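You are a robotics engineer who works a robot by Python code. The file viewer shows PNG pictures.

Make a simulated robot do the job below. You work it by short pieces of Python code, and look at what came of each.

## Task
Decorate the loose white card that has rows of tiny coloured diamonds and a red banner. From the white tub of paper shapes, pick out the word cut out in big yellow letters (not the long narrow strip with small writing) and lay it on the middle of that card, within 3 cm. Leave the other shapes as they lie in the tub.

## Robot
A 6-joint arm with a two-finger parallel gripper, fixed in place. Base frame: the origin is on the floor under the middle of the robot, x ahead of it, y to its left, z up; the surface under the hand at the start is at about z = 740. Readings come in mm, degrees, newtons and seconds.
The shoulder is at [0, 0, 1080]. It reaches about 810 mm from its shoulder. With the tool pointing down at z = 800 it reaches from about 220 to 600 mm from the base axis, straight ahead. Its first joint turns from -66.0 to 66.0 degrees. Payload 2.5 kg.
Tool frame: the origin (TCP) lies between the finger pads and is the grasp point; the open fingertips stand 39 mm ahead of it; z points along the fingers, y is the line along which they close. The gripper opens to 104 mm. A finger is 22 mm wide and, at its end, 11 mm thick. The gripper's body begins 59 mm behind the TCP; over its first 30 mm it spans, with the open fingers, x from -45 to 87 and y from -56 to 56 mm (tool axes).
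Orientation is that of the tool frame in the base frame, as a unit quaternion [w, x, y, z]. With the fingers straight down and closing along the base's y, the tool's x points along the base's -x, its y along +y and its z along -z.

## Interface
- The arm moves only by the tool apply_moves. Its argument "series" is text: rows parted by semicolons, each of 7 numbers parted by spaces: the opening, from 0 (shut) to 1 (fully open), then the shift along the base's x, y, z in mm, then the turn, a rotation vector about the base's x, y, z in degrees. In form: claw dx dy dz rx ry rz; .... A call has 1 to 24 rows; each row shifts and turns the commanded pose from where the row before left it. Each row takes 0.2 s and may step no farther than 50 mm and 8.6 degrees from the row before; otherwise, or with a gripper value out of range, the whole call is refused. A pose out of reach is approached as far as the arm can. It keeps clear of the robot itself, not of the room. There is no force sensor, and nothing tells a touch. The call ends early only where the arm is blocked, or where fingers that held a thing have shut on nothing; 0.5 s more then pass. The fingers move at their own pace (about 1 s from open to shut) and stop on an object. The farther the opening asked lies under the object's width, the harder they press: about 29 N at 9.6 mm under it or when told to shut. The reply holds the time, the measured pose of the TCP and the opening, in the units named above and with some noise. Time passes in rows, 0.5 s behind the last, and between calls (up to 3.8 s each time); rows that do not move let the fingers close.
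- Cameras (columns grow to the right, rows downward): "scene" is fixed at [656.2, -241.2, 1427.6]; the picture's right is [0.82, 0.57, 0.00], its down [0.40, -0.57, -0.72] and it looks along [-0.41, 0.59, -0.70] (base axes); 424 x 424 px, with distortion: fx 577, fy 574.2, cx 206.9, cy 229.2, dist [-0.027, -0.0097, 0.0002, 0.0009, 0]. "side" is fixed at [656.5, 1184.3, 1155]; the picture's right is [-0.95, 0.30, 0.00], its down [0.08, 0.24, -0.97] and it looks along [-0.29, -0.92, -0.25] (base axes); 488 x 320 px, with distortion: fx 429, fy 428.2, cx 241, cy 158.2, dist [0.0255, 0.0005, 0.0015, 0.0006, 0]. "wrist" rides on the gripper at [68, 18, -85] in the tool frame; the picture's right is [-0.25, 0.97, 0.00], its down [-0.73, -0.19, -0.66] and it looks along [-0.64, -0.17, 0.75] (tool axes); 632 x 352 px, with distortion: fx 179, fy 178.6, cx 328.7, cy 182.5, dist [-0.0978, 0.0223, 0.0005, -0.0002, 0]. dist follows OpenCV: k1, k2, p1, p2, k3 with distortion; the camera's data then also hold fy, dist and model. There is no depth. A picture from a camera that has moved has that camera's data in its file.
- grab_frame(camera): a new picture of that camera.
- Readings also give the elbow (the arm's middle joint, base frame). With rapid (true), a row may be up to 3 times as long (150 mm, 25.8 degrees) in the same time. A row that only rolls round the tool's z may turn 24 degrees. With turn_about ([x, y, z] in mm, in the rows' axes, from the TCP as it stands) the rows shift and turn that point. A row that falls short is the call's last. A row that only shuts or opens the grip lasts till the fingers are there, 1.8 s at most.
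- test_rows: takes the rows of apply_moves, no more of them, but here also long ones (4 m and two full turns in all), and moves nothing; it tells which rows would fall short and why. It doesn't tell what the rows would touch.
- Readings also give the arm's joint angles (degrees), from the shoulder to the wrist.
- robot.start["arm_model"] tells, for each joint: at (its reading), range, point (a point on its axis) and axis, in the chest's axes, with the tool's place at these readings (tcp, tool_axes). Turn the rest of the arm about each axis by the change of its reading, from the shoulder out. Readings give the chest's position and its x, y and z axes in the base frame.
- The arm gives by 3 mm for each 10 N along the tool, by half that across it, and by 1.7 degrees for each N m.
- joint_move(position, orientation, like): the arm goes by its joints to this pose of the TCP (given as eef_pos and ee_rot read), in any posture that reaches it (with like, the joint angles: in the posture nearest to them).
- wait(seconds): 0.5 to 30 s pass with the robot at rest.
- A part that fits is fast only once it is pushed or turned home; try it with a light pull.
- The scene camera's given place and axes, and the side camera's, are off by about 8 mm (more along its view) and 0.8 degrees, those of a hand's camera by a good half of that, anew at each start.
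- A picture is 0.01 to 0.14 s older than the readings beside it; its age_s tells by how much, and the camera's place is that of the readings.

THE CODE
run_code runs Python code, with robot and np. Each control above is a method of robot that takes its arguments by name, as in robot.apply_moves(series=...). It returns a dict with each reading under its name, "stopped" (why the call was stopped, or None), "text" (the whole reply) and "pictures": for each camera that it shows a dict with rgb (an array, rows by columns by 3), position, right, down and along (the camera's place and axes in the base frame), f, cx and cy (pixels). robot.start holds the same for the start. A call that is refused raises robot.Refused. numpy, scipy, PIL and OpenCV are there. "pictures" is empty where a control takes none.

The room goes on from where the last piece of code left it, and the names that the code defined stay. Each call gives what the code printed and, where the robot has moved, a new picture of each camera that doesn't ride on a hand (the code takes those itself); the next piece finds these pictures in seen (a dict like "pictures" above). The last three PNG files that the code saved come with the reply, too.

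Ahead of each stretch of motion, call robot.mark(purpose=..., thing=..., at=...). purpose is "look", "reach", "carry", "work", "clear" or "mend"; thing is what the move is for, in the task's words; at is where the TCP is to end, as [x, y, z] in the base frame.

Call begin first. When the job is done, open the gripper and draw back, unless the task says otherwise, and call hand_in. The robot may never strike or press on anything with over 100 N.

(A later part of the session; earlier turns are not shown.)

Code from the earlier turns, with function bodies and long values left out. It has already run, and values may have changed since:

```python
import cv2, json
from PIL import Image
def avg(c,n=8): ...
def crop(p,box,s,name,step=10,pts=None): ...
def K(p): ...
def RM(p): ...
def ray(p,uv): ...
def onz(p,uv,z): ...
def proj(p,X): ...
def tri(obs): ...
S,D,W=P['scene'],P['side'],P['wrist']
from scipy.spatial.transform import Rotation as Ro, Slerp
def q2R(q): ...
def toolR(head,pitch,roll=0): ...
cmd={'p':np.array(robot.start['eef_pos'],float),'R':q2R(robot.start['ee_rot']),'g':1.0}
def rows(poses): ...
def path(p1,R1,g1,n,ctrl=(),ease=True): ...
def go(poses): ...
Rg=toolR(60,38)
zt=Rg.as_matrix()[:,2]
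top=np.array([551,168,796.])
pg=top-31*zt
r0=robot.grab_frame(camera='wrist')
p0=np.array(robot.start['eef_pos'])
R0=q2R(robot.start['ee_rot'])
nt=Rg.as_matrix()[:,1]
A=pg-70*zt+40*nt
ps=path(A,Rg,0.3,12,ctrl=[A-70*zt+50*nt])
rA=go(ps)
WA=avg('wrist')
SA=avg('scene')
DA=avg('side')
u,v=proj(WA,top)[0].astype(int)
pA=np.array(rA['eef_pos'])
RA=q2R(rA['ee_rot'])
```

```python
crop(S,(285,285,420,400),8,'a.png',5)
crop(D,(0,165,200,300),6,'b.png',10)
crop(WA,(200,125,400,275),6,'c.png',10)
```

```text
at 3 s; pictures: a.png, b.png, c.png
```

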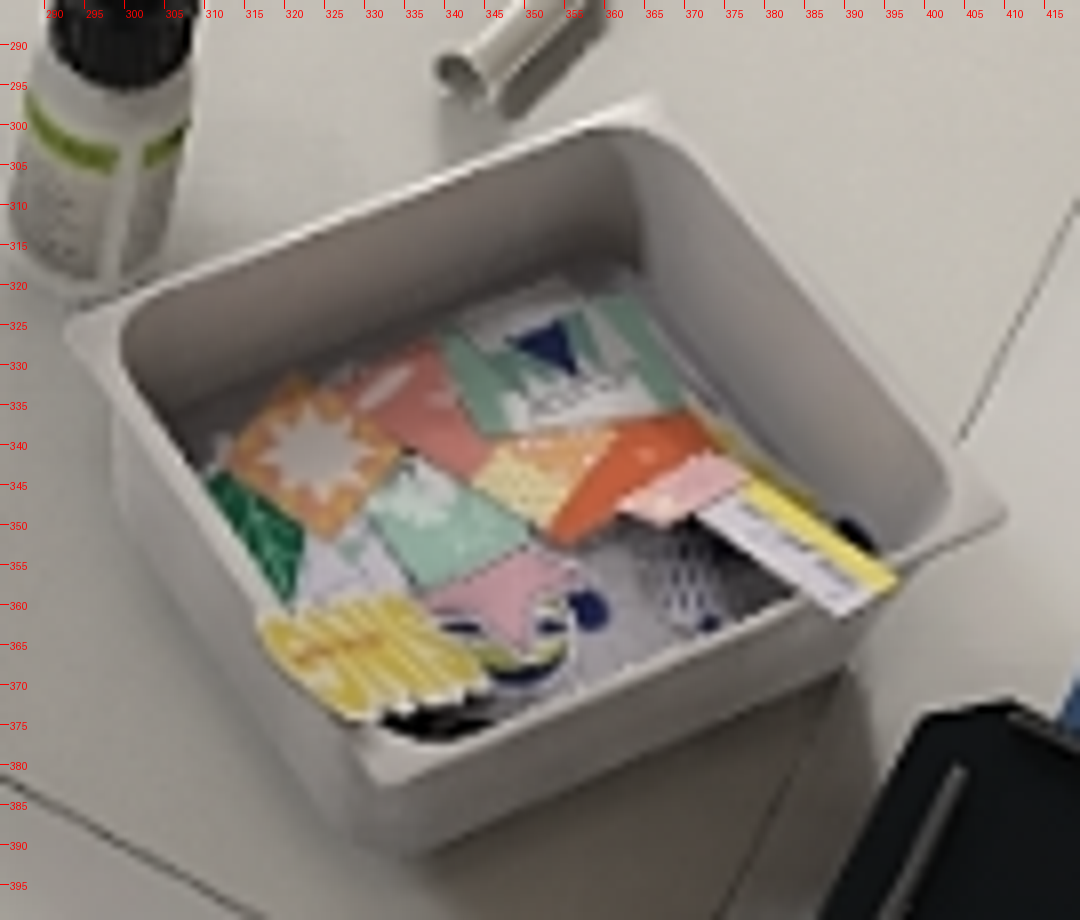

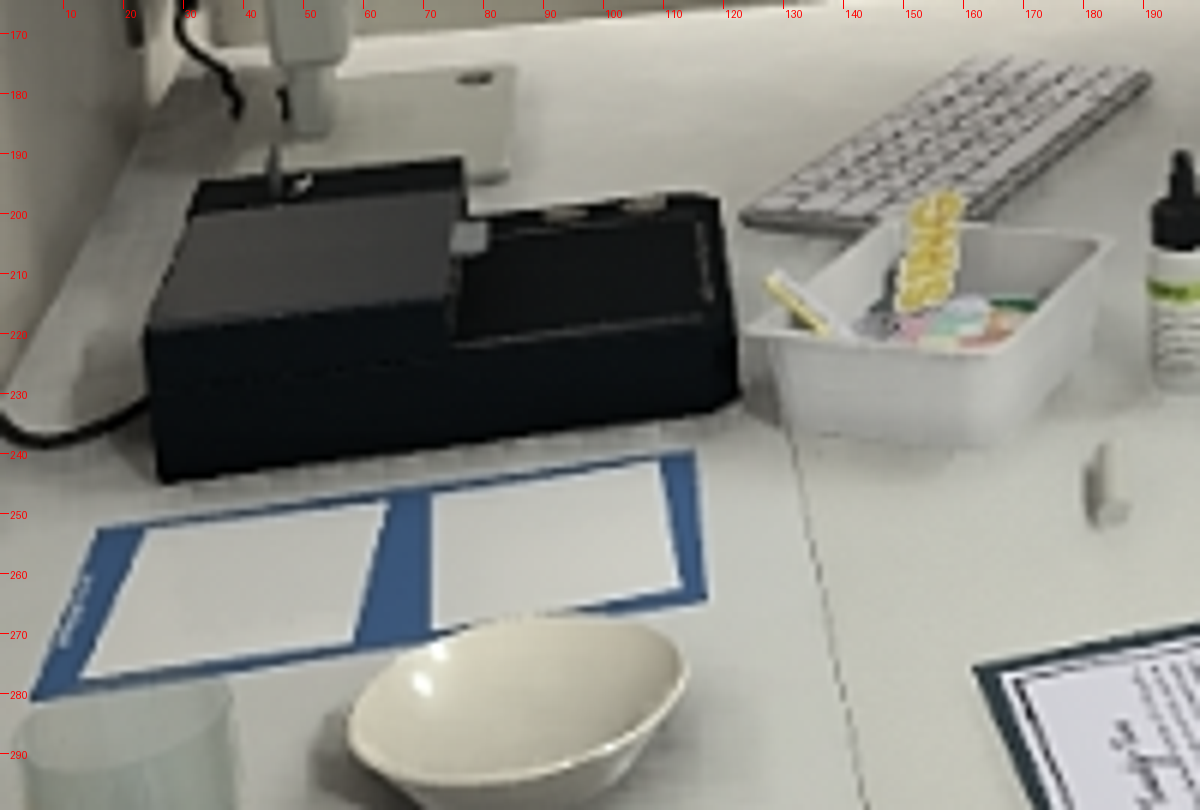

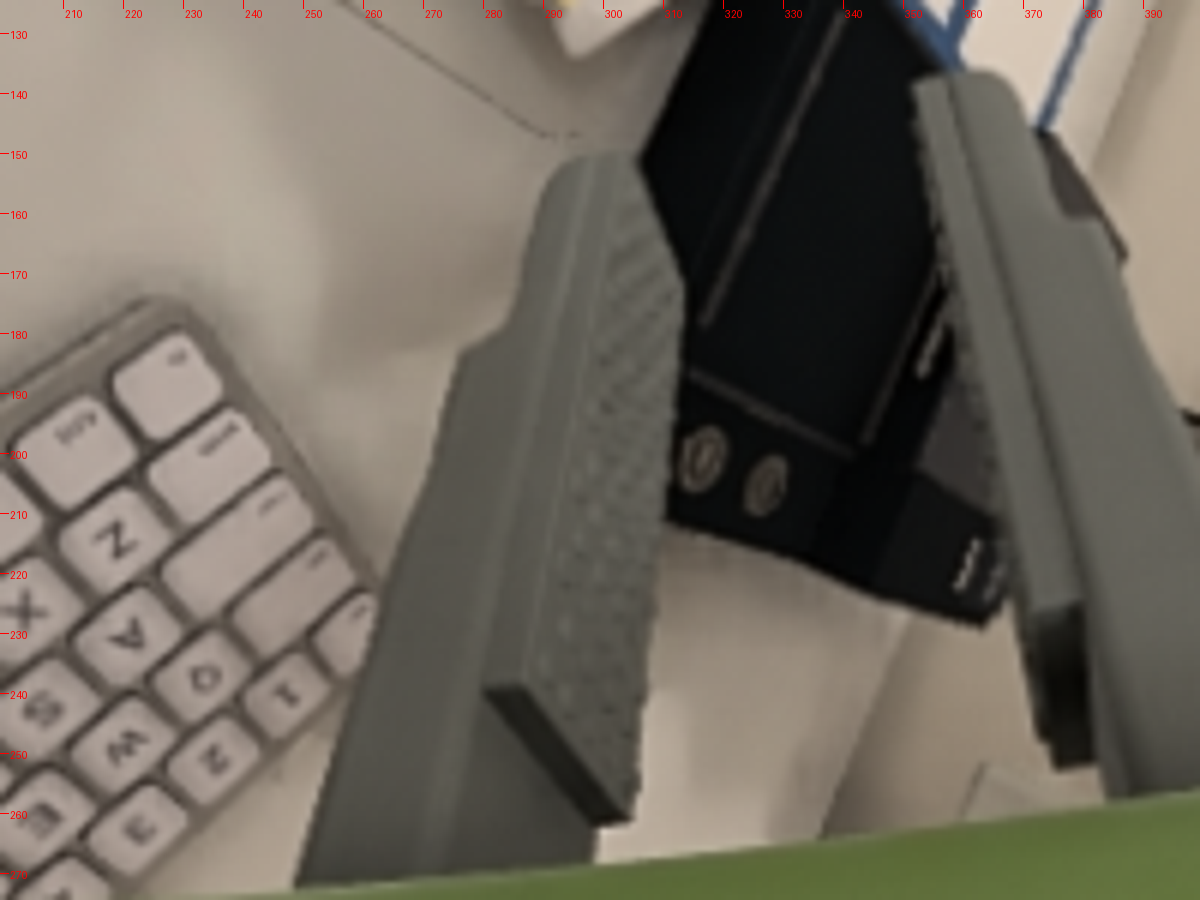

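```python
from scipy.optimize import least_squares
def px(box,s,X,Y): return (box[0]+X/s-.5,box[1]+Y/s-.5)
# nominal wrist camera in tool frame
tc0=np.array([68.4,17.7,-84.3]); M=(RM(W)@R0.as_matrix()+RM(WA)@RA.as_matrix())/2; U,_,Vt=np.linalg.svd(M); Mc0=U@Vt
def toolpose(w):
    U,_,Vt=np.linalg.svd(RM(w)); R=(U@Vt).T@Mc0; return w['position']-R@tc0,R
TP={'W':toolpose(W),'WA':toolpose(WA)}; WID={'W':104.2,'WA':31.2}
b1=((170,100),3.5);b2=((200,125),6);b3=((280,310),14);b4=((135,130),16);b5=((0,120),4);b6=((180,0),8)
FO=[ # cam, pose, sx, sy, rear, uv
('w','W',1,-1,0,px(*b1,323,181)),('w','W',-1,-1,0,px(*b1,364,251)),('w','W',1,-1,1,px(*b1,193,435)),('w','W',-1,-1,1,px(*b1,273,507)),
('w','W',1,1,0,px(*b1,809,69)),('w','W',-1,1,0,px(*b1,810,160)),('w','W',1,1,1,px(*b1,1003,293)),('w','W',-1,1,1,px(*b1,968,403)),
('w','WA',1,-1,0,px(*b2,636,155)),('w','WA',-1,-1,0,px(*b2,685,285)),('w','WA',1,-1,1,px(*b2,522,686)),('w','WA',-1,-1,1,px(*b2,634,820)),
('w','WA',1,1,0,px(*b2,913,84)),('w','WA',1,1,1,px(*b2,1036,610)),
('S','WA',1,-1,0,px(*b3,226,562)),('S','WA',-1,-1,0,px(*b3,360,761)),('S','WA',-1,1,0,px(*b3,622,476)),
('S','W',1,1,0,px(*b5,281,551)),('S','W',-1,1,0,px(*b5,345,588)),
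('D','WA',-1,-1,0,px(*b4,333,590)),('D','WA',1,-1,0,px(*b4,455,597)),('D','WA',-1,1,0,px(*b4,278,462)),
('D','W',-1,1,0,px(*b6,312,810)),('D','W',1,1,0,px(*b6,372,808)),('D','W',-1,-1,0,px(*b6,240,778)),('D','W',1,-1,0,px(*b6,297,776)),
]
sa=((285,285),8);wa=((245,10),7);db=((0,165),6);dc=((120,185),14);w0=((430,0),5);sc=((205,205),10);dd=((210,200),10);se=((150,230),4)
LM={
'tub1':{'S':px(*sa,60,322),'D':px(*dc,925,277),'WA':px(*wa,100,180)},
'tub2':{'S':px(*sa,381,789),'WA':px(*wa,354,877)},
'tub3':{'S':px(*sa,1010,514),'D':px(*dc,42,490),'WA':px(*wa,747,620)},
'tub4':{'S':px(*sa,651,92),'WA':px(*wa,652,70)},
'sun':{'S':px(*sa,313,453),'WA':px(*wa,272,368)},
'tri':{'S':px(*sa,548,344),'WA':px(*wa,468,291),'W':px(*w0,247,738)},
'dot':{'S':px(*sa,588,610),'WA':px(*wa,451,597)},
'dot2':{'S':px(*sa,709,624),'WA':px(*wa,522,624)},
'strip1':{'S':px(*sa,902,583),'WA':px(*wa,712,695),'D':px(*dc,103,378)},
'strip2':{'S':px(*sa,843,617),'WA':px(*wa,675,725),'D':px(*dc,135,345)},
'blue1':{'D':px(*db,708,602),'WA':px(*wa,799,324),'W':px(*w0,364,834)},
'blue2':{'D':px(*db,29,701),'WA':px(*wa,992,754)},
'blue3':{'D':px(*db,682,586),'WA':px(*wa,799,377)},
'btn1':{'D':px(*db,645,204),'WA':px(*b2,703,458),'W':px(*b1,839,340)},
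'btn2':{'D':px(*db,565,212),'WA':px(*b2,767,485),'W':px(*b1,838,367)},
'fn':{'WA':px(*b2,167,385),'W':px(*b1,795,202)},
'cardA':{'S':px(*sc,610,601),'D':px(*dd,308,344),'W':px(*w0,467,312)},
'cardB':{'S':px(*sc,820,353),'D':px(*dd,408,474),'W':px(*w0,696,249)},
'cardC':{'S':px(*sc,130,358),'D':px(*dd,696,294)},
'cardD':{'S':px(*sc,348,139),'D':px(*dd,815,414)},
'ban1':{'S':px(*sc,515,468),'D':px(*dd,455,353),'W':px(*w0,568,202)},
'ban2':{'S':px(*sc,647,315),'D':px(*dd,520,436),'W':px(*w0,738,153)},
'page':{'S':px(*se,1053,142),'D':px(*db,972,667),'W':px(*w0,571,691)},
'glue':{'S':px(*se,611,169),'D':px(*db,1183,151),'W':px(*w0,408,652)},
}
names=list(LM)
def cams(x):
    out={}
    for k,p,o in [('S',S,0),('D',D,6)]:
        q=dict(p);q['position']=p['position']+x[o:o+3];Mx=RM(p)@Ro.from_rotvec(x[o+3:o+6],degrees=True).as_matrix().T
        q['right'],q['down'],q['along']=Mx;out[k]=q
    tc=tc0+x[12:15];Mc=Mc0@Ro.from_rotvec(x[15:18],degrees=True).as_matrix().T
    for k,(p,R) in TP.items():
        q=dict(globals()[k]);q['position']=p+R@tc;q['right'],q['down'],q['along']=Mc@R.T;out[k]=q
    q=dict(W);q['position']=tc;q['right'],q['down'],q['along']=Mc;out['tool']=q
    return out
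def solve():
    global names
    names=list(LM);keys=list(TP);n0=21+len(keys)
    def res(x,verb=False):
        C=cams(x);r=[x[0:3]/6,x[3:6]/.6,x[6:9]/6,x[9:12]/.6,x[12:15]/3,x[15:18]/.4,[(x[18]-11)/.5,x[20]/1,(x[21]-39)/.7]]
        for c,k,sx,sy,rear,uv in FO:
            t=np.array([sx*x[18],sy*(WID[k]/2+x[20]),x[21+keys.index(k)]-rear*x[19]]);X=TP[k][0]+TP[k][1]@t
            e=proj(C[k if c=='w' else c],X)[0]-uv;r.append(e/.7)
            if verb:print(c,k,sx,sy,rear,e.round(1))
        for i,n in enumerate(names):
            X=x[n0+3*i:n0+3*i+3];es=[proj(C[c],X)[0]-uv for c,uv in LM[n].items()];r+=[e/.6 for e in es]
            if verb:print(n,X.round(1),np.round(es,1).tolist())
        return np.concatenate(r)
    x=np.zeros(n0);x[18]=11;x[19]=55;x[21:]=30;C=cams(x)
    x=np.r_[x,np.concatenate([tri([(C[c],uv) for c,uv in LM[n].items()])[0] for n in names])]
    s=least_squares(res,x,loss='soft_l1');res(s.x,True);print(s.x[:n0].round(2));return s.x,cams(s.x)
xs,C=solve()
```

```text
w W 1 -1 0 [0.7 0.1]
w W -1 -1 0 [0.3 0.4]
w W 1 -1 1 [ 0.2 -0.1]
w W -1 -1 1 [-0.4  0.7]
w W 1 1 0 [ 0.7 -0.6]
w W -1 1 0 [ 0.5 -1. ]
w W 1 1 1 [-1.4  0.2]
w W -1 1 1 [-0.4  0.4]
w WA 1 -1 0 [-1.2 -0.9]
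w WA -1 -1 0 [-0.3  0.6]
w WA 1 -1 1 [ 0.7 -0.3]
w WA -1 -1 1 [-0.4  0.4]
w WA 1 1 0 [ 0.7 -0.1]
w WA 1 1 1 [-0.1 -0.1]
S WA 1 -1 0 [-0.3 -0.1]
S WA -1 -1 0 [-0.  -0.4]
S WA -1 1 0 [-0.1 -0.1]
S W 1 1 0 [0.3 0.4]
S W -1 1 0 [-0.2 -0.2]
D WA -1 -1 0 [-0.4 -0.1]
D WA 1 -1 0 [-0.2 -0.1]
D WA -1 1 0 [-0.8 -0.2]
D W -1 1 0 [ 0.6 -0. ]
D W 1 1 0 [ 0.2 -0. ]
D W -1 -1 0 [ 0.5 -0. ]
D W 1 -1 0 [-0.1  0. ]
tub1 [479.6 217.  784.3] [[0.3, 0.3], [-0.2, -0.3], [-0.1, -0.2]]
tub2 [563.6 165.4 783.9] [[-0.1, 0.1], [0.1, -0.1]]
tub3 [627.6 270.2 784.2] [[0.1, 0.3], [0.6, 0.1], [0.3, -0.0]]
tub4 [542.3 321.9 783.7] [[-0.0, 0.1], [0.0, -0.0]]
sun [521.8 235.2 758.7] [[-0.0, 0.0], [0.0, -0.0]]
tri [546.  279.1 759.2] [[-0.1, 0.1], [0.2, -0.1], [-0.2, -0.2]]
dot [574.2 232.4 758.3] [[-0.1, 0.1], [0.1, -0.1]]
dot2 [592.3 240.8 759.1] [[-0.1, 0.1], [0.1, -0.1]]
strip1 [617.8 242.5 791.6] [[0.1, -0.2], [-0.3, 0.1], [-0.1, -0.1]]
strip2 [612.1 230.8 791.6] [[-0.1, -0.2], [0.0, 0.1], [-0.2, 0.2]]
blue1 [647.4 388.3 739.4] [[-0.0, -0.0], [0.0, 0.1], [0.1, -0.2]]
blue2 [842.7 388.3 740.2] [[0.0, 0.0], [0.0, 0.0]]
blue3 [654.9 377.2 740.6] [[0.1, 0.0], [0.0, 0.0]]
btn1 [657.9 104.5 778.7] [[0.1, 0.2], [-0.0, 0.2], [0.3, 0.1]]
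btn2 [689.9 104.6 778.9] [[0.0, 0.1], [0.1, 0.2], [0.2, -0.2]]
fn [536.9  77.3 748.3] [[-0.1, -0.1], [-0.1, 0.3]]
cardA [376.1 329.5 741. ] [[0.1, 0.2], [0.3, -0.1], [0.1, 0.1]]
cardB [376.6 398.6 741.3] [[0.0, -0.1], [0.1, -0.0], [-0.0, 0.0]]
cardC [282.4 332.  741.7] [[0.1, 0.1], [0.1, -0.1]]
cardD [283.3 398.8 741.5] [[-0.1, -0.1], [-0.2, 0.1]]
ban1 [348.1 346.4 741.8] [[-0.1, -0.2], [-0.3, 0.1], [-0.0, -0.0]]
ban2 [349.1 389.5 742.2] [[0.4, 0.0], [-0.4, -0.2], [-0.2, -0.7]]
page [572.  461.4 742.2] [[-0.0, -0.1], [0.2, 0.1], [-0.1, 0.3]]
glue [461.7 268.1 835.4] [[0.1, -0.2], [0.1, 0.0], [-0.2, 0.1]]
[-6.770e+00  2.500e-01 -4.080e+00  1.600e-01  2.000e-02 -7.500e-01
 -1.200e+00  5.200e-01 -2.180e+00  1.000e-02  1.900e-01 -5.700e-01
 -1.100e+00 -3.020e+00  1.710e+00 -2.700e-01  2.900e-01 -3.400e-01
  1.045e+01  6.946e+01  1.170e+00  3.902e+01  2.563e+01]
at 3 s; pictures: none, as the robot has not moved
```

```python
def onplane(p,uv,X0,n):
    d=ray(p,uv);return p['position']+d*((np.array(X0)-p['position'])@n)/(d@n)
for xx in [-6,0,6]:
    print(xx,[onplane(C['tool'],px(*b1,*q),[xx,0,0],np.array([1,0,0])).round(1) for q in [(1101,417),(905,528),(1152,485),(140,552),(272,603),(105,610)]])
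sw=((290,325),12);ww=((244,57),8)
WC={'top-x':[('S',px(*sw,318,440)),('D',px(*dc,570,165)),('WA',px(*ww,344,425))],
'top+x':[('S',px(*sw,465,605)),('D',px(*dc,445,190)),('WA',px(*ww,408,560))],
'bot-x':[('S',px(*sw,548,405)),('D',px(*dc,540,415)),('WA',px(*ww,398,280))],
'bot+x':[('S',px(*sw,680,545)),('D',px(*dc,410,448)),('WA',px(*ww,446,385))]}
i0=21+len(TP);L={n:xs[i0+3*i:i0+3*i+3] for i,n in enumerate(names)}
e=L['tub2']-L['tub1'];print(np.degrees(np.arctan2(e[1],e[0])),np.linalg.norm(e));e=L['tub4']-L['tub1'];print(np.degrees(np.arctan2(e[1],e[0])))
Rg=toolR(58.7,38);O=L['tub2']
Q=[]
for k,o in WC.items():
    X,er=tri([(C[c],uv) for c,uv in o]);Q.append(X);print(k,X,er,Rg.inv().apply(X-O).round(1))
Q=np.array(Q);n=np.linalg.svd(Q-Q.mean(0))[2][2];n*=np.sign(n[2]);print(n,np.degrees(np.arccos(n[2])),np.degrees(np.arctan2(n[1],n[0])))
def rect(p,R,O,xr,zr,y,s=8):
    xx,zz=np.meshgrid(np.arange(xr[1],xr[0],-1/s),np.arange(zr[1],zr[0],-1/s))
    X=O+R.apply(np.c_[xx.ravel(),np.full(xx.size,y),zz.ravel()]);uv=proj(p,X).reshape(*xx.shape,2).astype(np.float32)
    return cv2.remap(p['rgb'],uv[...,0],uv[...,1],cv2.INTER_CUBIC)
def yel(im):
    im=im.astype(float);y=(np.minimum(im[...,0],im[...,1])-im[...,2])/(im[...,1]+1);return np.clip((y-0.15)/0.15,0,1)
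best=[]
for pit in range(28,50,2):
  for y in np.arange(-2,8,1.):
    ms=[yel(rect(C[c],toolR(58.7,pit),O,(0,45),(-20,52),y,1)) for c in ['S','D','WA']]
    best.append((np.var(ms,0).sum()/np.mean(ms,0).sum(),pit,y))
best.sort();print(best[:8]);_,pit,y=best[0]
ims=[rect(C[c],toolR(58.7,pit),O,(0,45),(-20,60),y,9) for c in ['S','D','WA']]
for im in ims: im[540]=[255,0,0]; im[630,::4]=[0,0,255]; im[::4,225]=[0,0,255]
Image.fromarray(np.hstack(ims)).save('a.png')
```

```text
-6 [array([ -6. ,  65.2, -38.7]), array([ -6. ,  37.2, -48.5]), array([ -6. ,  65. , -48.3]), array([ -6. , -72. , -38.4]), array([ -6. , -44. , -48.4]), array([ -6. , -73.4, -47.6])]
0 [array([  0. ,  61.1, -42.3]), array([  0. ,  35.4, -51.3]), array([  0. ,  60.9, -51.1]), array([  0. , -64.9, -42.1]), array([  0. , -39.2, -51.2]), array([  0. , -66.2, -50.4])]
6 [array([  6. ,  56.9, -45.9]), array([  6. ,  33.5, -54.1]), array([  6. ,  56.8, -53.9]), array([  6. , -57.8, -45.7]), array([  6. , -34.4, -54. ]), array([  6. , -59. , -53.3])]
-31.574008046130132 98.59369551039387
59.13293429637271
top-x [533.5 176.2 795.2] [array([-0.5, -0.6]), array([0.2, 0.3]), array([0.9, 1.2])] [ 31.3   4.9 -12. ]
top+x [554.5 169.7 790.5] [array([-0.5, -0.6]), array([0.2, 0.3]), array([0.8, 1.1])] [10.   4.5 -4.9]
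bot-x [546.8 214.2 765.2] [array([-0.9, -0.4]), array([-0.6,  0.1]), array([ 0. , -0.2])] [39.7  5.5 37.5]
bot+x [566.8 209.8 759.9] [array([-0.1, -0.3]), array([0. , 0.1]), array([0.1, 0.4])] [20.3  5.4 46. ]
[0.32951414 0.50896014 0.79522324] 37.32365340946989 57.07992153617233
[(np.float64(0.026951869686481517), 36, np.float64(4.0)), (np.float64(0.04332776946381832), 34, np.float64(3.0)), (np.float64(0.04441911543661663), 38, np.float64(4.0)), (np.float64(0.048086965403363116), 38, np.float64(5.0)), (np.float64(0.04933194519995463), 36, np.float64(3.0)), (np.float64(0.05255896553853287), 34, np.float64(4.0)), (np.float64(0.0663538678066494), 36, np.float64(5.0)), (np.float64(0.07124455566373783), 32, np.float64(3.0))]
at 3 s; pictures: a.png
```

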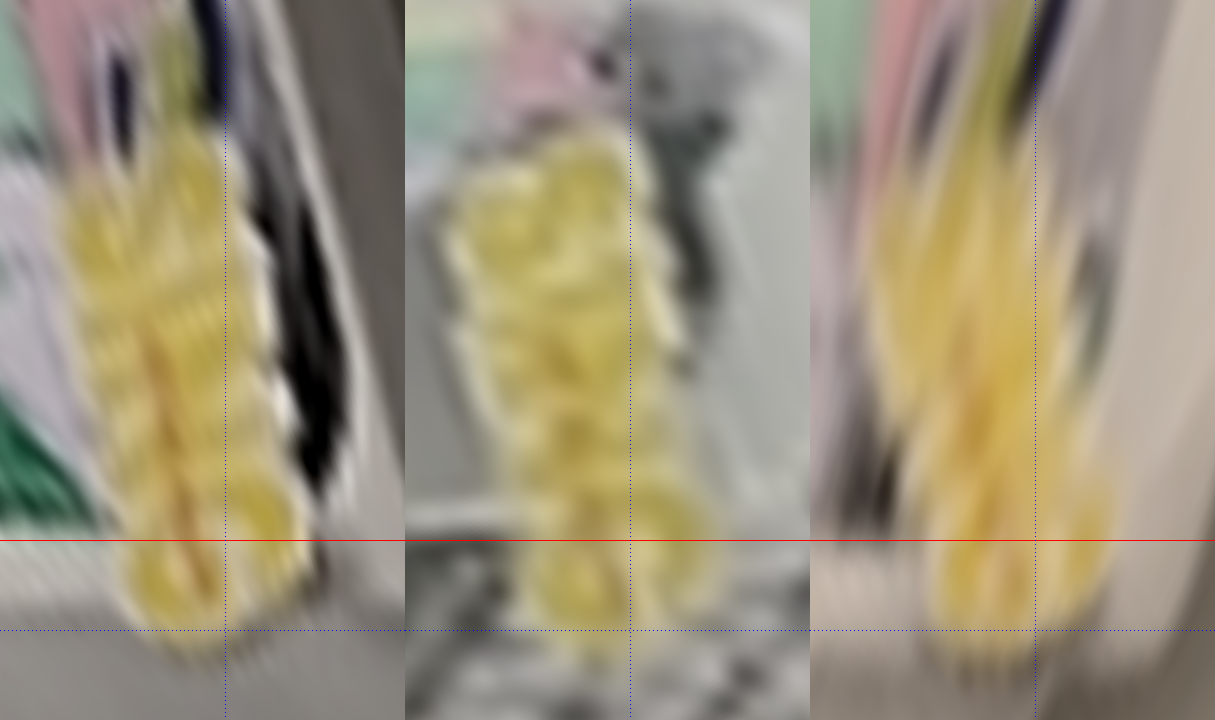

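```python
print(TP['WA'][0]-cmd['p'],(Ro.from_matrix(TP['WA'][1])*cmd['R'].inv()).as_rotvec(degrees=True))
Rg=toolR(58.7,36);zt=Rg.as_matrix()[:,2];nt=Rg.as_matrix()[:,1]
pg=O+Rg.apply([22,4.3,-3-20.1]); B=pg-22*zt
print(pg,B)
robot.mark(purpose='reach',thing='the word in big yellow letters',at=[float(v) for v in pg.round()])
rB=go(path(B,Rg,0.19,6,ctrl=[B-18*zt]))
WB=avg('wrist');SB=avg('scene');DB=avg('side')
TP['WB']=toolpose(WB);WID['WB']=rB['gripper_width']
print(Rg.inv().apply(TP['WB'][0]-O),(Ro.from_matrix(TP['WB'][1])*cmd['R'].inv()).as_rotvec(degrees=True))
C=cams(xs)
crop(WB,(265,10,405,185),6,'a.png',5)
crop(WB,(295,95,375,180),12,'b.png',5,proj(C['WB'],np.r_[Q,[O]]))
crop(SB,(280,335,355,400),14,'c.png',5)
for n in L: print(n,proj(C['WB'],L[n]).round(1))
```

```text
[-0.14141375  0.24750349 -1.73456912] [-0.14769413  0.16379272  0.14927034]
[536.40674897 163.01246719 800.98897742] [527.16015358 147.80448947 813.92025297]
clock: 4.4
eef_pos: [525.8, 148.9, 813.1]
ee_rot: [0.122, 0.242, 0.857, 0.438]
gripper_width: 21.2
joint angles: [-0.7, 68.2, 0.0, 90.7, 91.6, 52.9, -78.6]
elbow: [318.8, 3.3, 1178.2]
joints allow a turn about the tool's z of: [250.0, -90.0]
chest position: [0.7, -0.5, 1079.1]
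chest axes: [[1.0, 0.0, 0.0], [0.0, 1.0, 0.0], [0.0, 0.0, 1.0]]
err [-1.4  1.1 -0.8] [ 0.17  0.09 -0.15]
[ 22.39148453   3.04853058 -44.61695229] [ 0.02508476  0.07269096 -0.23590376]
tub1 [[293.8  29.4]]
tub2 [[334.  166.6]]
tub3 [[387.7 109.3]]
tub4 [[379.6  10.1]]
sun [[314.6  67.7]]
tri [[345.2  51.7]]
dot [[341.4 108.3]]
dot2 [[351.5 111.9]]
strip1 [[384.9 124.3]]
strip2 [[380.5 130.5]]
blue1 [[384.5  55.7]]
blue2 [[405.4 122.5]]
blue3 [[384.6  64.6]]
btn1 [[349.6 235.9]]
btn2 [[358.9 236.8]]
fn [[247.1 244.6]]
cardA [[ -3082.2 -11632.1]]
cardB [[ -1984.8 -16137.9]]
cardC [[136605.2 314121.3]]
cardD [[1172530.8 4240055. ]]
ban1 [[-121739.1 -417823.9]]
ban2 [[ -59274.2 -300793.1]]
page [[387.1 -31.8]]
glue [[ 437.4 -286.5]]
at 4 s; pictures: scene, side, a.png, b.png, c.png
```

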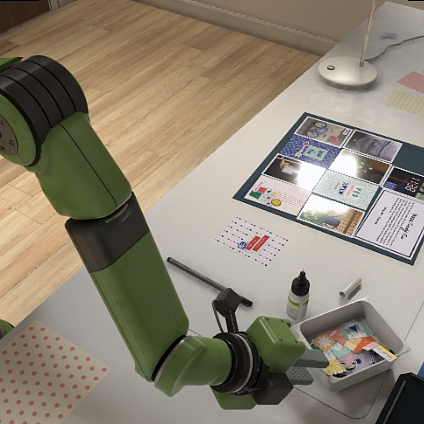

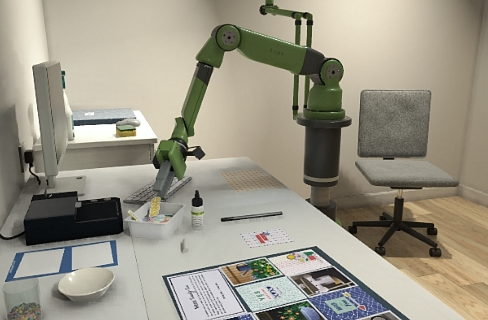

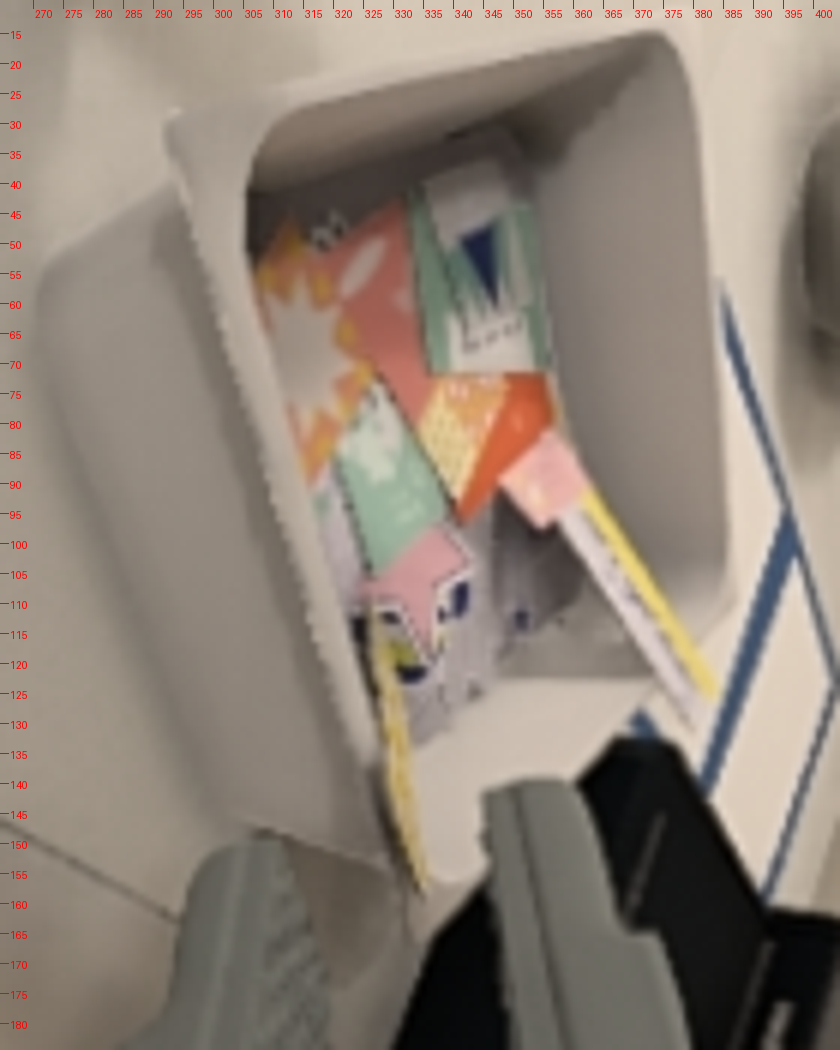

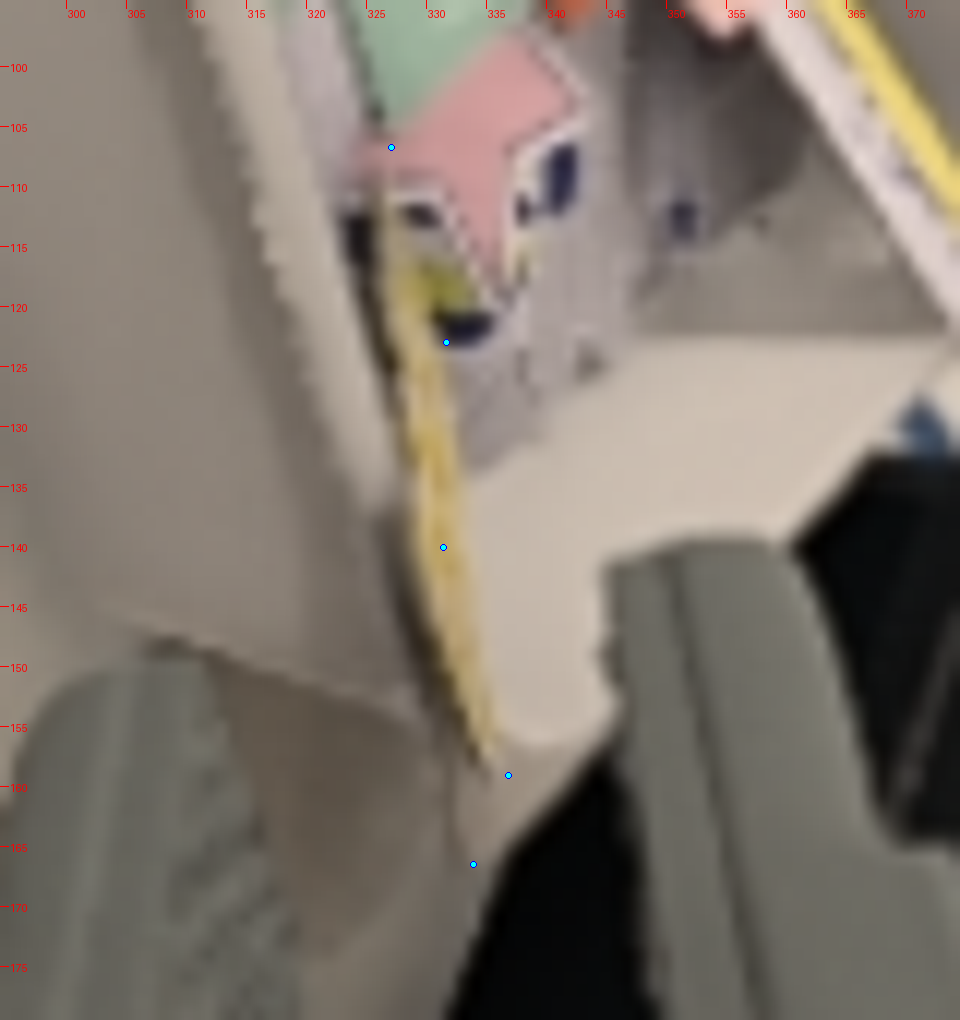

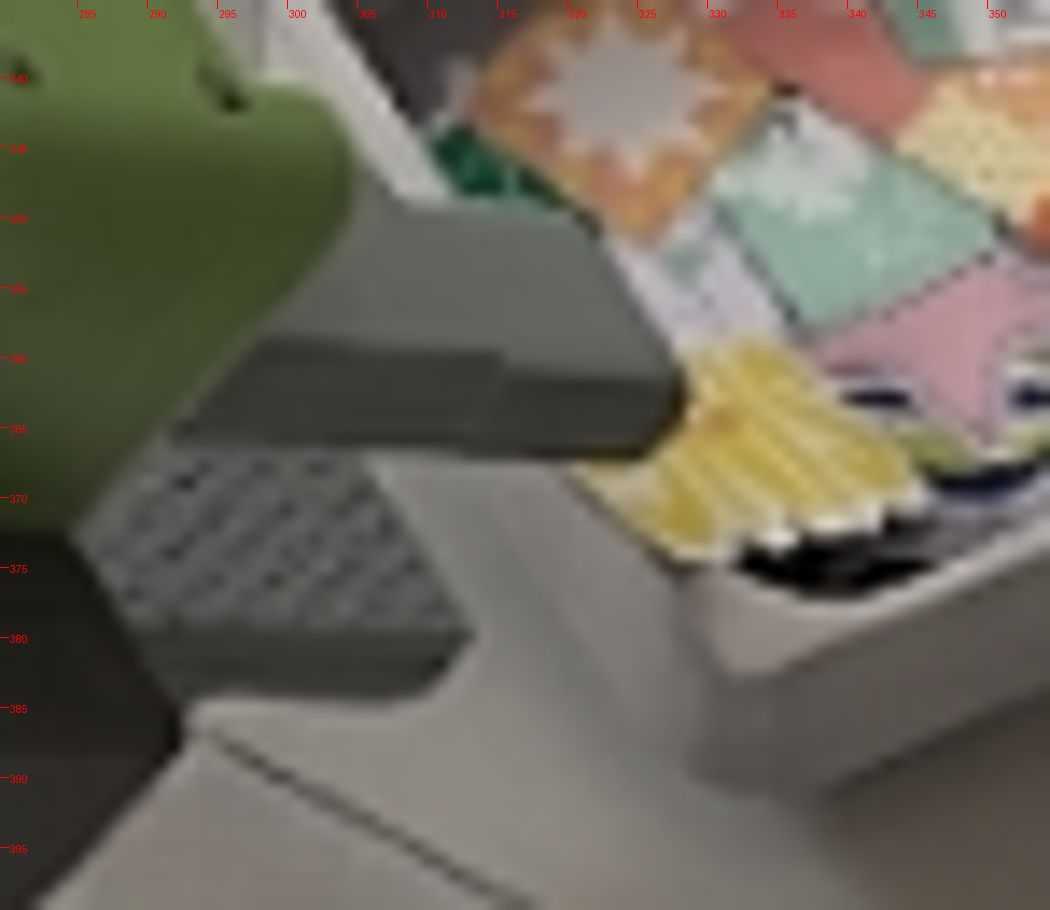

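```python
wb=((265,10),6);wb2=((295,95),12);sb=((280,335),14)
for n,q in {'tub1':(163,113),'tub2':(412,940),'tub3':(738,600),'sun':(297,352),'tri':(483,259),'dot':(459,598),'dot2':(521,618),'strip1':(722,698),'strip2':(694,736),'blue1':(721,279)}.items(): LM[n]['WB']=px(*wb,*q)
FO+=[('w','WB',1,-1,0,px(*wb2,200,662)),('w','WB',-1,-1,0,px(*wb2,298,945)),('w','WB',1,1,0,px(*wb2,600,565)),
('S','WB',-1,-1,0,px(*sb,477,632)),('S','WB',-1,1,0,px(*sb,640,461))]
xs,C=solve()
i0=21+len(TP);L={n:xs[i0+3*i:i0+3*i+3] for i,n in enumerate(names)}
print('rim',[Rg.inv().apply(L[k]-O).round(1) for k in ['tub1','tub2']])
crop(WB,(200,125,400,275),6,'c.png',10)
crop(DB,(135,165,195,225),14,'b.png',5)
best=[]
for pit in np.arange(32,41,1):
  for y in np.arange(1,6,.5):
    ms=[yel(rect(C[c],toolR(58.7,pit),O,(0,45),(-20,46),y,1)) for c in ['S','D','WA','WB']]
    best.append((round(np.var(ms,0).sum()/np.mean(ms,0).sum(),4),pit,y))
best.sort();print(np.array(best[:6]));_,pit,y=best[0]
ims=[rect(C[c],toolR(58.7,pit),O,(0,45),(-20,60),y,7) for c in ['S','D','WA','WB']]
for im in ims: im[420]=[255,0,0]; im[490,::4]=[0,0,255]; im[::4,175]=[0,0,255]
Image.fromarray(np.hstack(ims)).save('a.png')
```

```text
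w W 1 -1 0 [0.7 0.1]
w W -1 -1 0 [0.4 0.5]
w W 1 -1 1 [ 0.2 -0.4]
w W -1 -1 1 [-0.3  0.5]
w W 1 1 0 [ 0.8 -0.4]
w W -1 1 0 [ 0.7 -0.7]
w W 1 1 1 [-1.6  0.4]
w W -1 1 1 [-0.7  0.6]
w WA 1 -1 0 [-1.2 -0.8]
w WA -1 -1 0 [-0.3  0.8]
w WA 1 -1 1 [ 0.4 -0.3]
w WA -1 -1 1 [-0.6  0.4]
w WA 1 1 0 [0.8 0.1]
w WA 1 1 1 [-0.2 -0. ]
S WA 1 -1 0 [-0.1 -0.2]
S WA -1 -1 0 [ 0.2 -0.5]
S WA -1 1 0 [ 0.1 -0.2]
S W 1 1 0 [0.3 0.4]
S W -1 1 0 [-0.2 -0.1]
D WA -1 -1 0 [-0.5 -0.1]
D WA 1 -1 0 [-0.2 -0. ]
D WA -1 1 0 [-0.9 -0.2]
D W -1 1 0 [ 0.5 -0. ]
D W 1 1 0 [ 0.2 -0. ]
D W -1 -1 0 [ 0.4 -0.1]
D W 1 -1 0 [-0.1 -0. ]
w WB 1 -1 0 [-0.2 -0.4]
w WB -1 -1 0 [ 0.3 -0.3]
w WB 1 1 0 [ 0.8 -0.1]
S WB -1 -1 0 [-0.7  0.1]
S WB -1 1 0 [-0.7 -0.1]
tub1 [478.8 217.2 783.3] [[0.2, 0.1], [0.1, 0.1], [-1.0, -0.7], [0.4, 0.3]]
tub2 [563.4 165.5 783.2] [[0.1, 0.1], [-0.2, -0.3], [0.1, 0.2]]
tub3 [627.2 269.7 784.1] [[0.1, 0.2], [0.7, 0.1], [0.2, 0.1], [0.0, -0.0]]
tub4 [541.9 321.2 783.7] [[0.0, -0.1], [-0.0, 0.0]]
sun [521.5 234.8 758.4] [[0.1, 0.0], [-0.2, 0.1], [0.1, -0.1]]
tri [545.7 278.1 759.4] [[-0.0, 0.1], [0.1, 0.3], [-0.3, -0.1], [0.0, -0.4]]
dot [573.9 231.6 758.3] [[-0.1, 0.2], [-0.1, 0.2], [0.2, -0.3]]
dot2 [591.9 240.  759.2] [[-0.0, 0.1], [-0.0, 0.2], [0.1, -0.2]]
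strip1 [617.6 241.2 791.9] [[0.1, -0.1], [-0.4, 0.7], [-0.2, -0.3], [0.0, -0.7]]
strip2 [611.9 229.6 791.7] [[-0.2, 0.1], [-0.1, 0.8], [-0.2, -0.0], [0.2, -0.8]]
blue1 [647.1 387.6 739.3] [[-0.0, -0.1], [0.1, 0.2], [0.1, -0.1], [-0.1, -0.1]]
blue2 [842.3 387.7 740. ] [[0.0, 0.0], [0.1, 0.1]]
blue3 [654.5 376.7 740.4] [[0.1, 0.0], [0.1, 0.1]]
btn1 [657.7 104.3 778.7] [[0.1, 0.2], [-0.1, 0.2], [0.4, 0.1]]
btn2 [689.6 104.4 779. ] [[0.0, 0.1], [0.1, 0.2], [0.2, -0.2]]
fn [536.9  77.  747.9] [[-0.1, -0.1], [-0.1, 0.3]]
cardA [375.8 328.7 740.9] [[0.1, 0.2], [0.2, -0.1], [0.1, 0.1]]
cardB [376.2 397.7 741. ] [[0.0, -0.0], [0.1, -0.0], [-0.0, 0.0]]
cardC [282.  331.2 741.5] [[0.1, 0.1], [0.1, -0.1]]
cardD [282.9 398.  741.2] [[-0.1, -0.1], [-0.2, 0.1]]
ban1 [347.8 345.6 741.6] [[-0.1, -0.1], [-0.3, 0.1], [-0.0, -0.1]]
ban2 [348.8 388.6 741.9] [[0.4, 0.1], [-0.5, -0.2], [-0.1, -0.7]]
page [571.5 460.4 741.8] [[0.0, -0.2], [0.2, 0.1], [-0.2, 0.3]]
glue [461.4 267.6 835.2] [[0.0, -0.2], [0.1, 0.1], [-0.2, 0.1]]
[-5.970e+00  1.350e+00 -3.870e+00  5.000e-02  1.000e-01 -7.200e-01
 -2.000e+00  2.000e-02 -2.430e+00  0.000e+00  1.800e-01 -5.500e-01
 -8.900e-01 -2.850e+00  1.690e+00 -1.700e-01  2.700e-01 -3.600e-01
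  1.051e+01  6.936e+01  1.240e+00  3.899e+01  2.556e+01  2.376e+01]
rim [array([99.4, -0.4,  0.5]), array([ 0.2, -0.6,  0.4])]
[[ 0.0613 36.      3.5   ]
 [ 0.0615 35.      3.    ]
 [ 0.066  36.      3.    ]
 [ 0.0672 37.      3.5   ]
 [ 0.0719 37.      4.    ]
 [ 0.0755 35.      3.5   ]]
at 4 s; pictures: c.png, b.png, a.png
```

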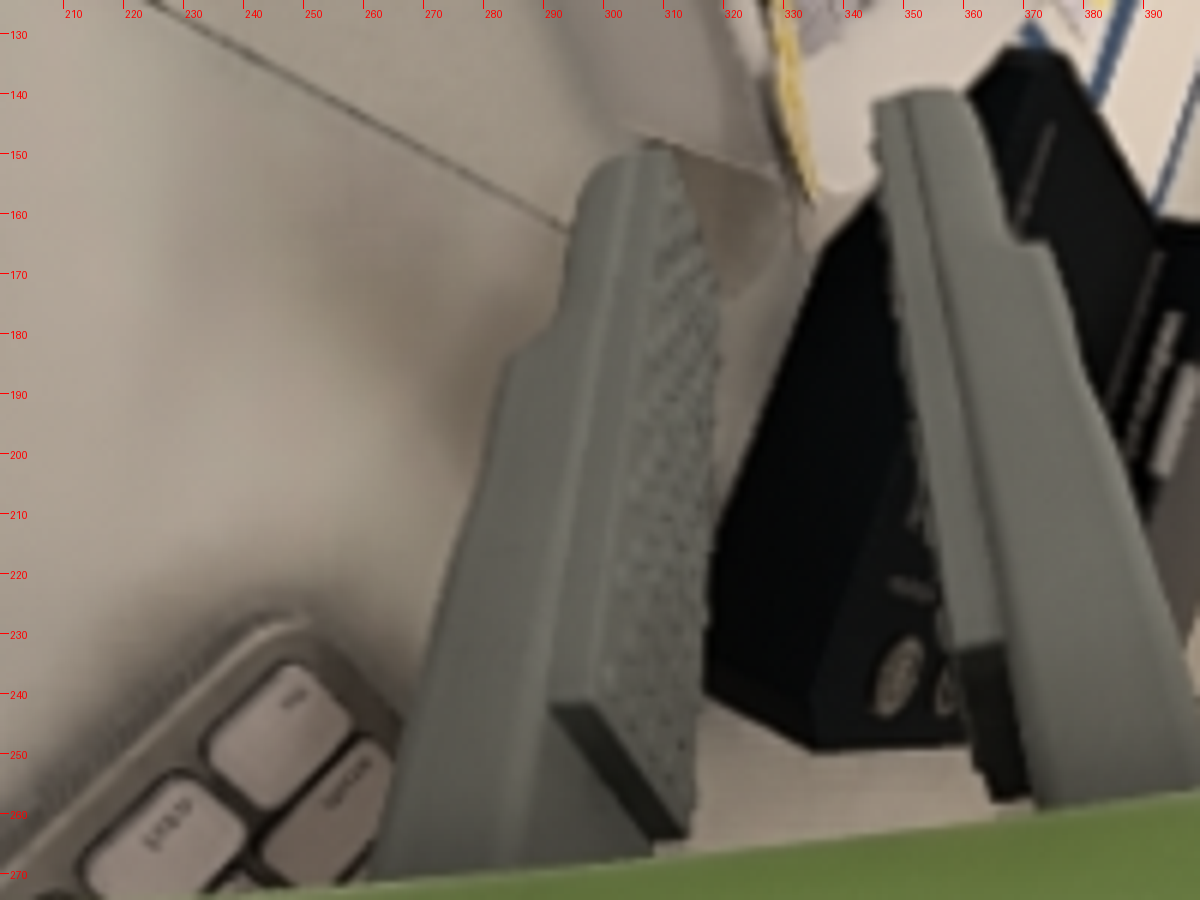

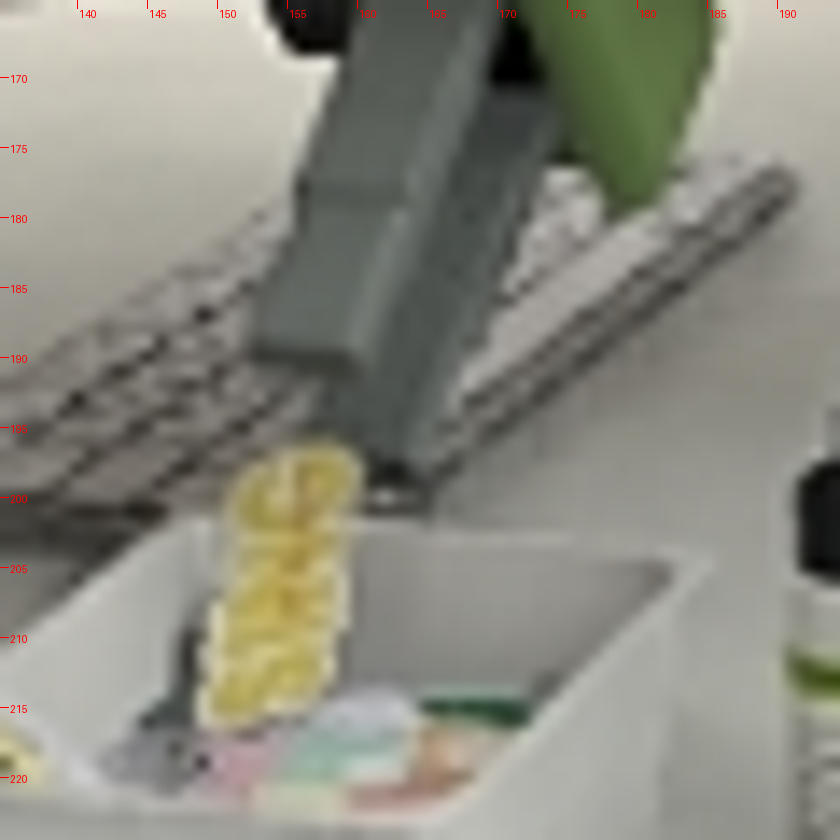

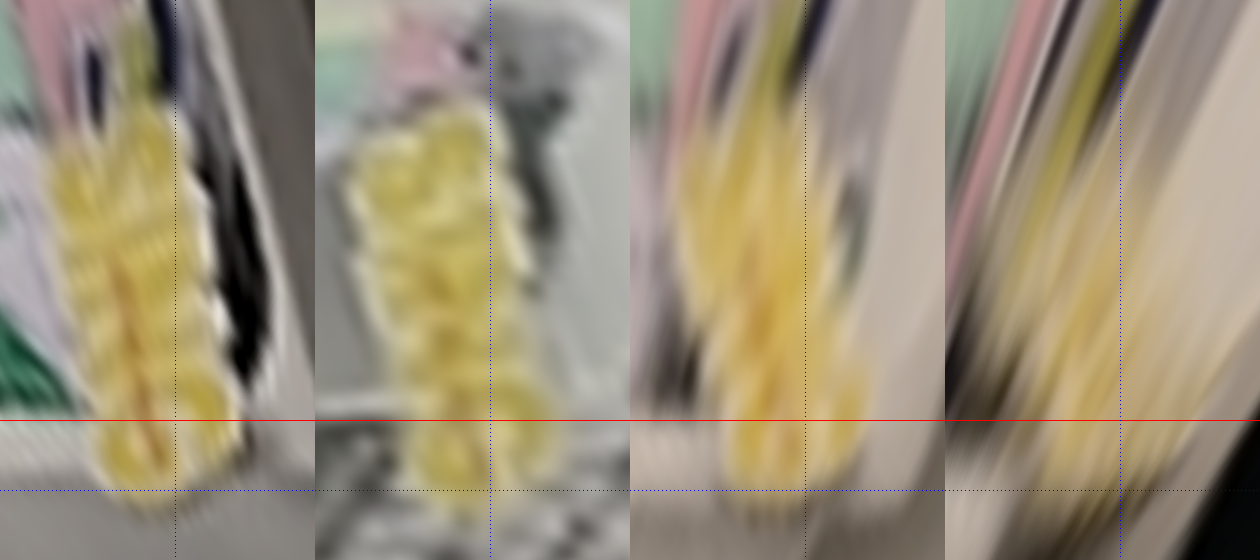

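```python
G=cmd['p']+Rg.apply([0,0.65,21.7])
robot.mark(purpose='reach',thing='the word in big yellow letters',at=[float(v) for v in G.round()])
rG=go(path(G,Rg,0.19,4)+[(0.19,G,Rg),(0,G,Rg)])
WG=avg('wrist');SG=avg('scene');DG=avg('side')
def wcam(w):
    p,R=toolpose(w);t=C['tool'];q=dict(w);q['position']=p+R@t['position'];q['right'],q['down'],q['along']=RM(t)@R.T;return q
print(Rg.inv().apply(toolpose(WG)[0]-O))
crop(WG,(265,10,415,215),5,'a.png',5,proj(wcam(WG),[L[k] for k in ['tub1','tub3','sun','dot','strip1']]))
crop(DG,(120,165,195,245),11,'b.png',5)
crop(SG,(285,285,420,400),8,'c.png',5)
```

```text
clock: 6.6
eef_pos: [535.2, 163.5, 799.9]
ee_rot: [0.123, 0.241, 0.857, 0.438]
gripper_width: 0.8
joint angles: [-2.5, 70.9, 0.0, 86.9, 92.8, 51.8, -77.0]
elbow: [321.1, 14.7, 1160.5]
joints allow a turn about the tool's z of: [250.0, -90.0]
chest position: [0.7, -0.5, 1079.1]
chest axes: [[1.0, 0.0, 0.0], [0.0, 1.0, 0.0], [0.0, 0.0, 1.0]]
err [-1.3  0.4 -1.8] [ 0.13 -0.06 -0.1 ]
[ 22.23865084   3.4389301  -22.97971336]
at 7 s; pictures: scene, side, a.png, b.png, c.png
```

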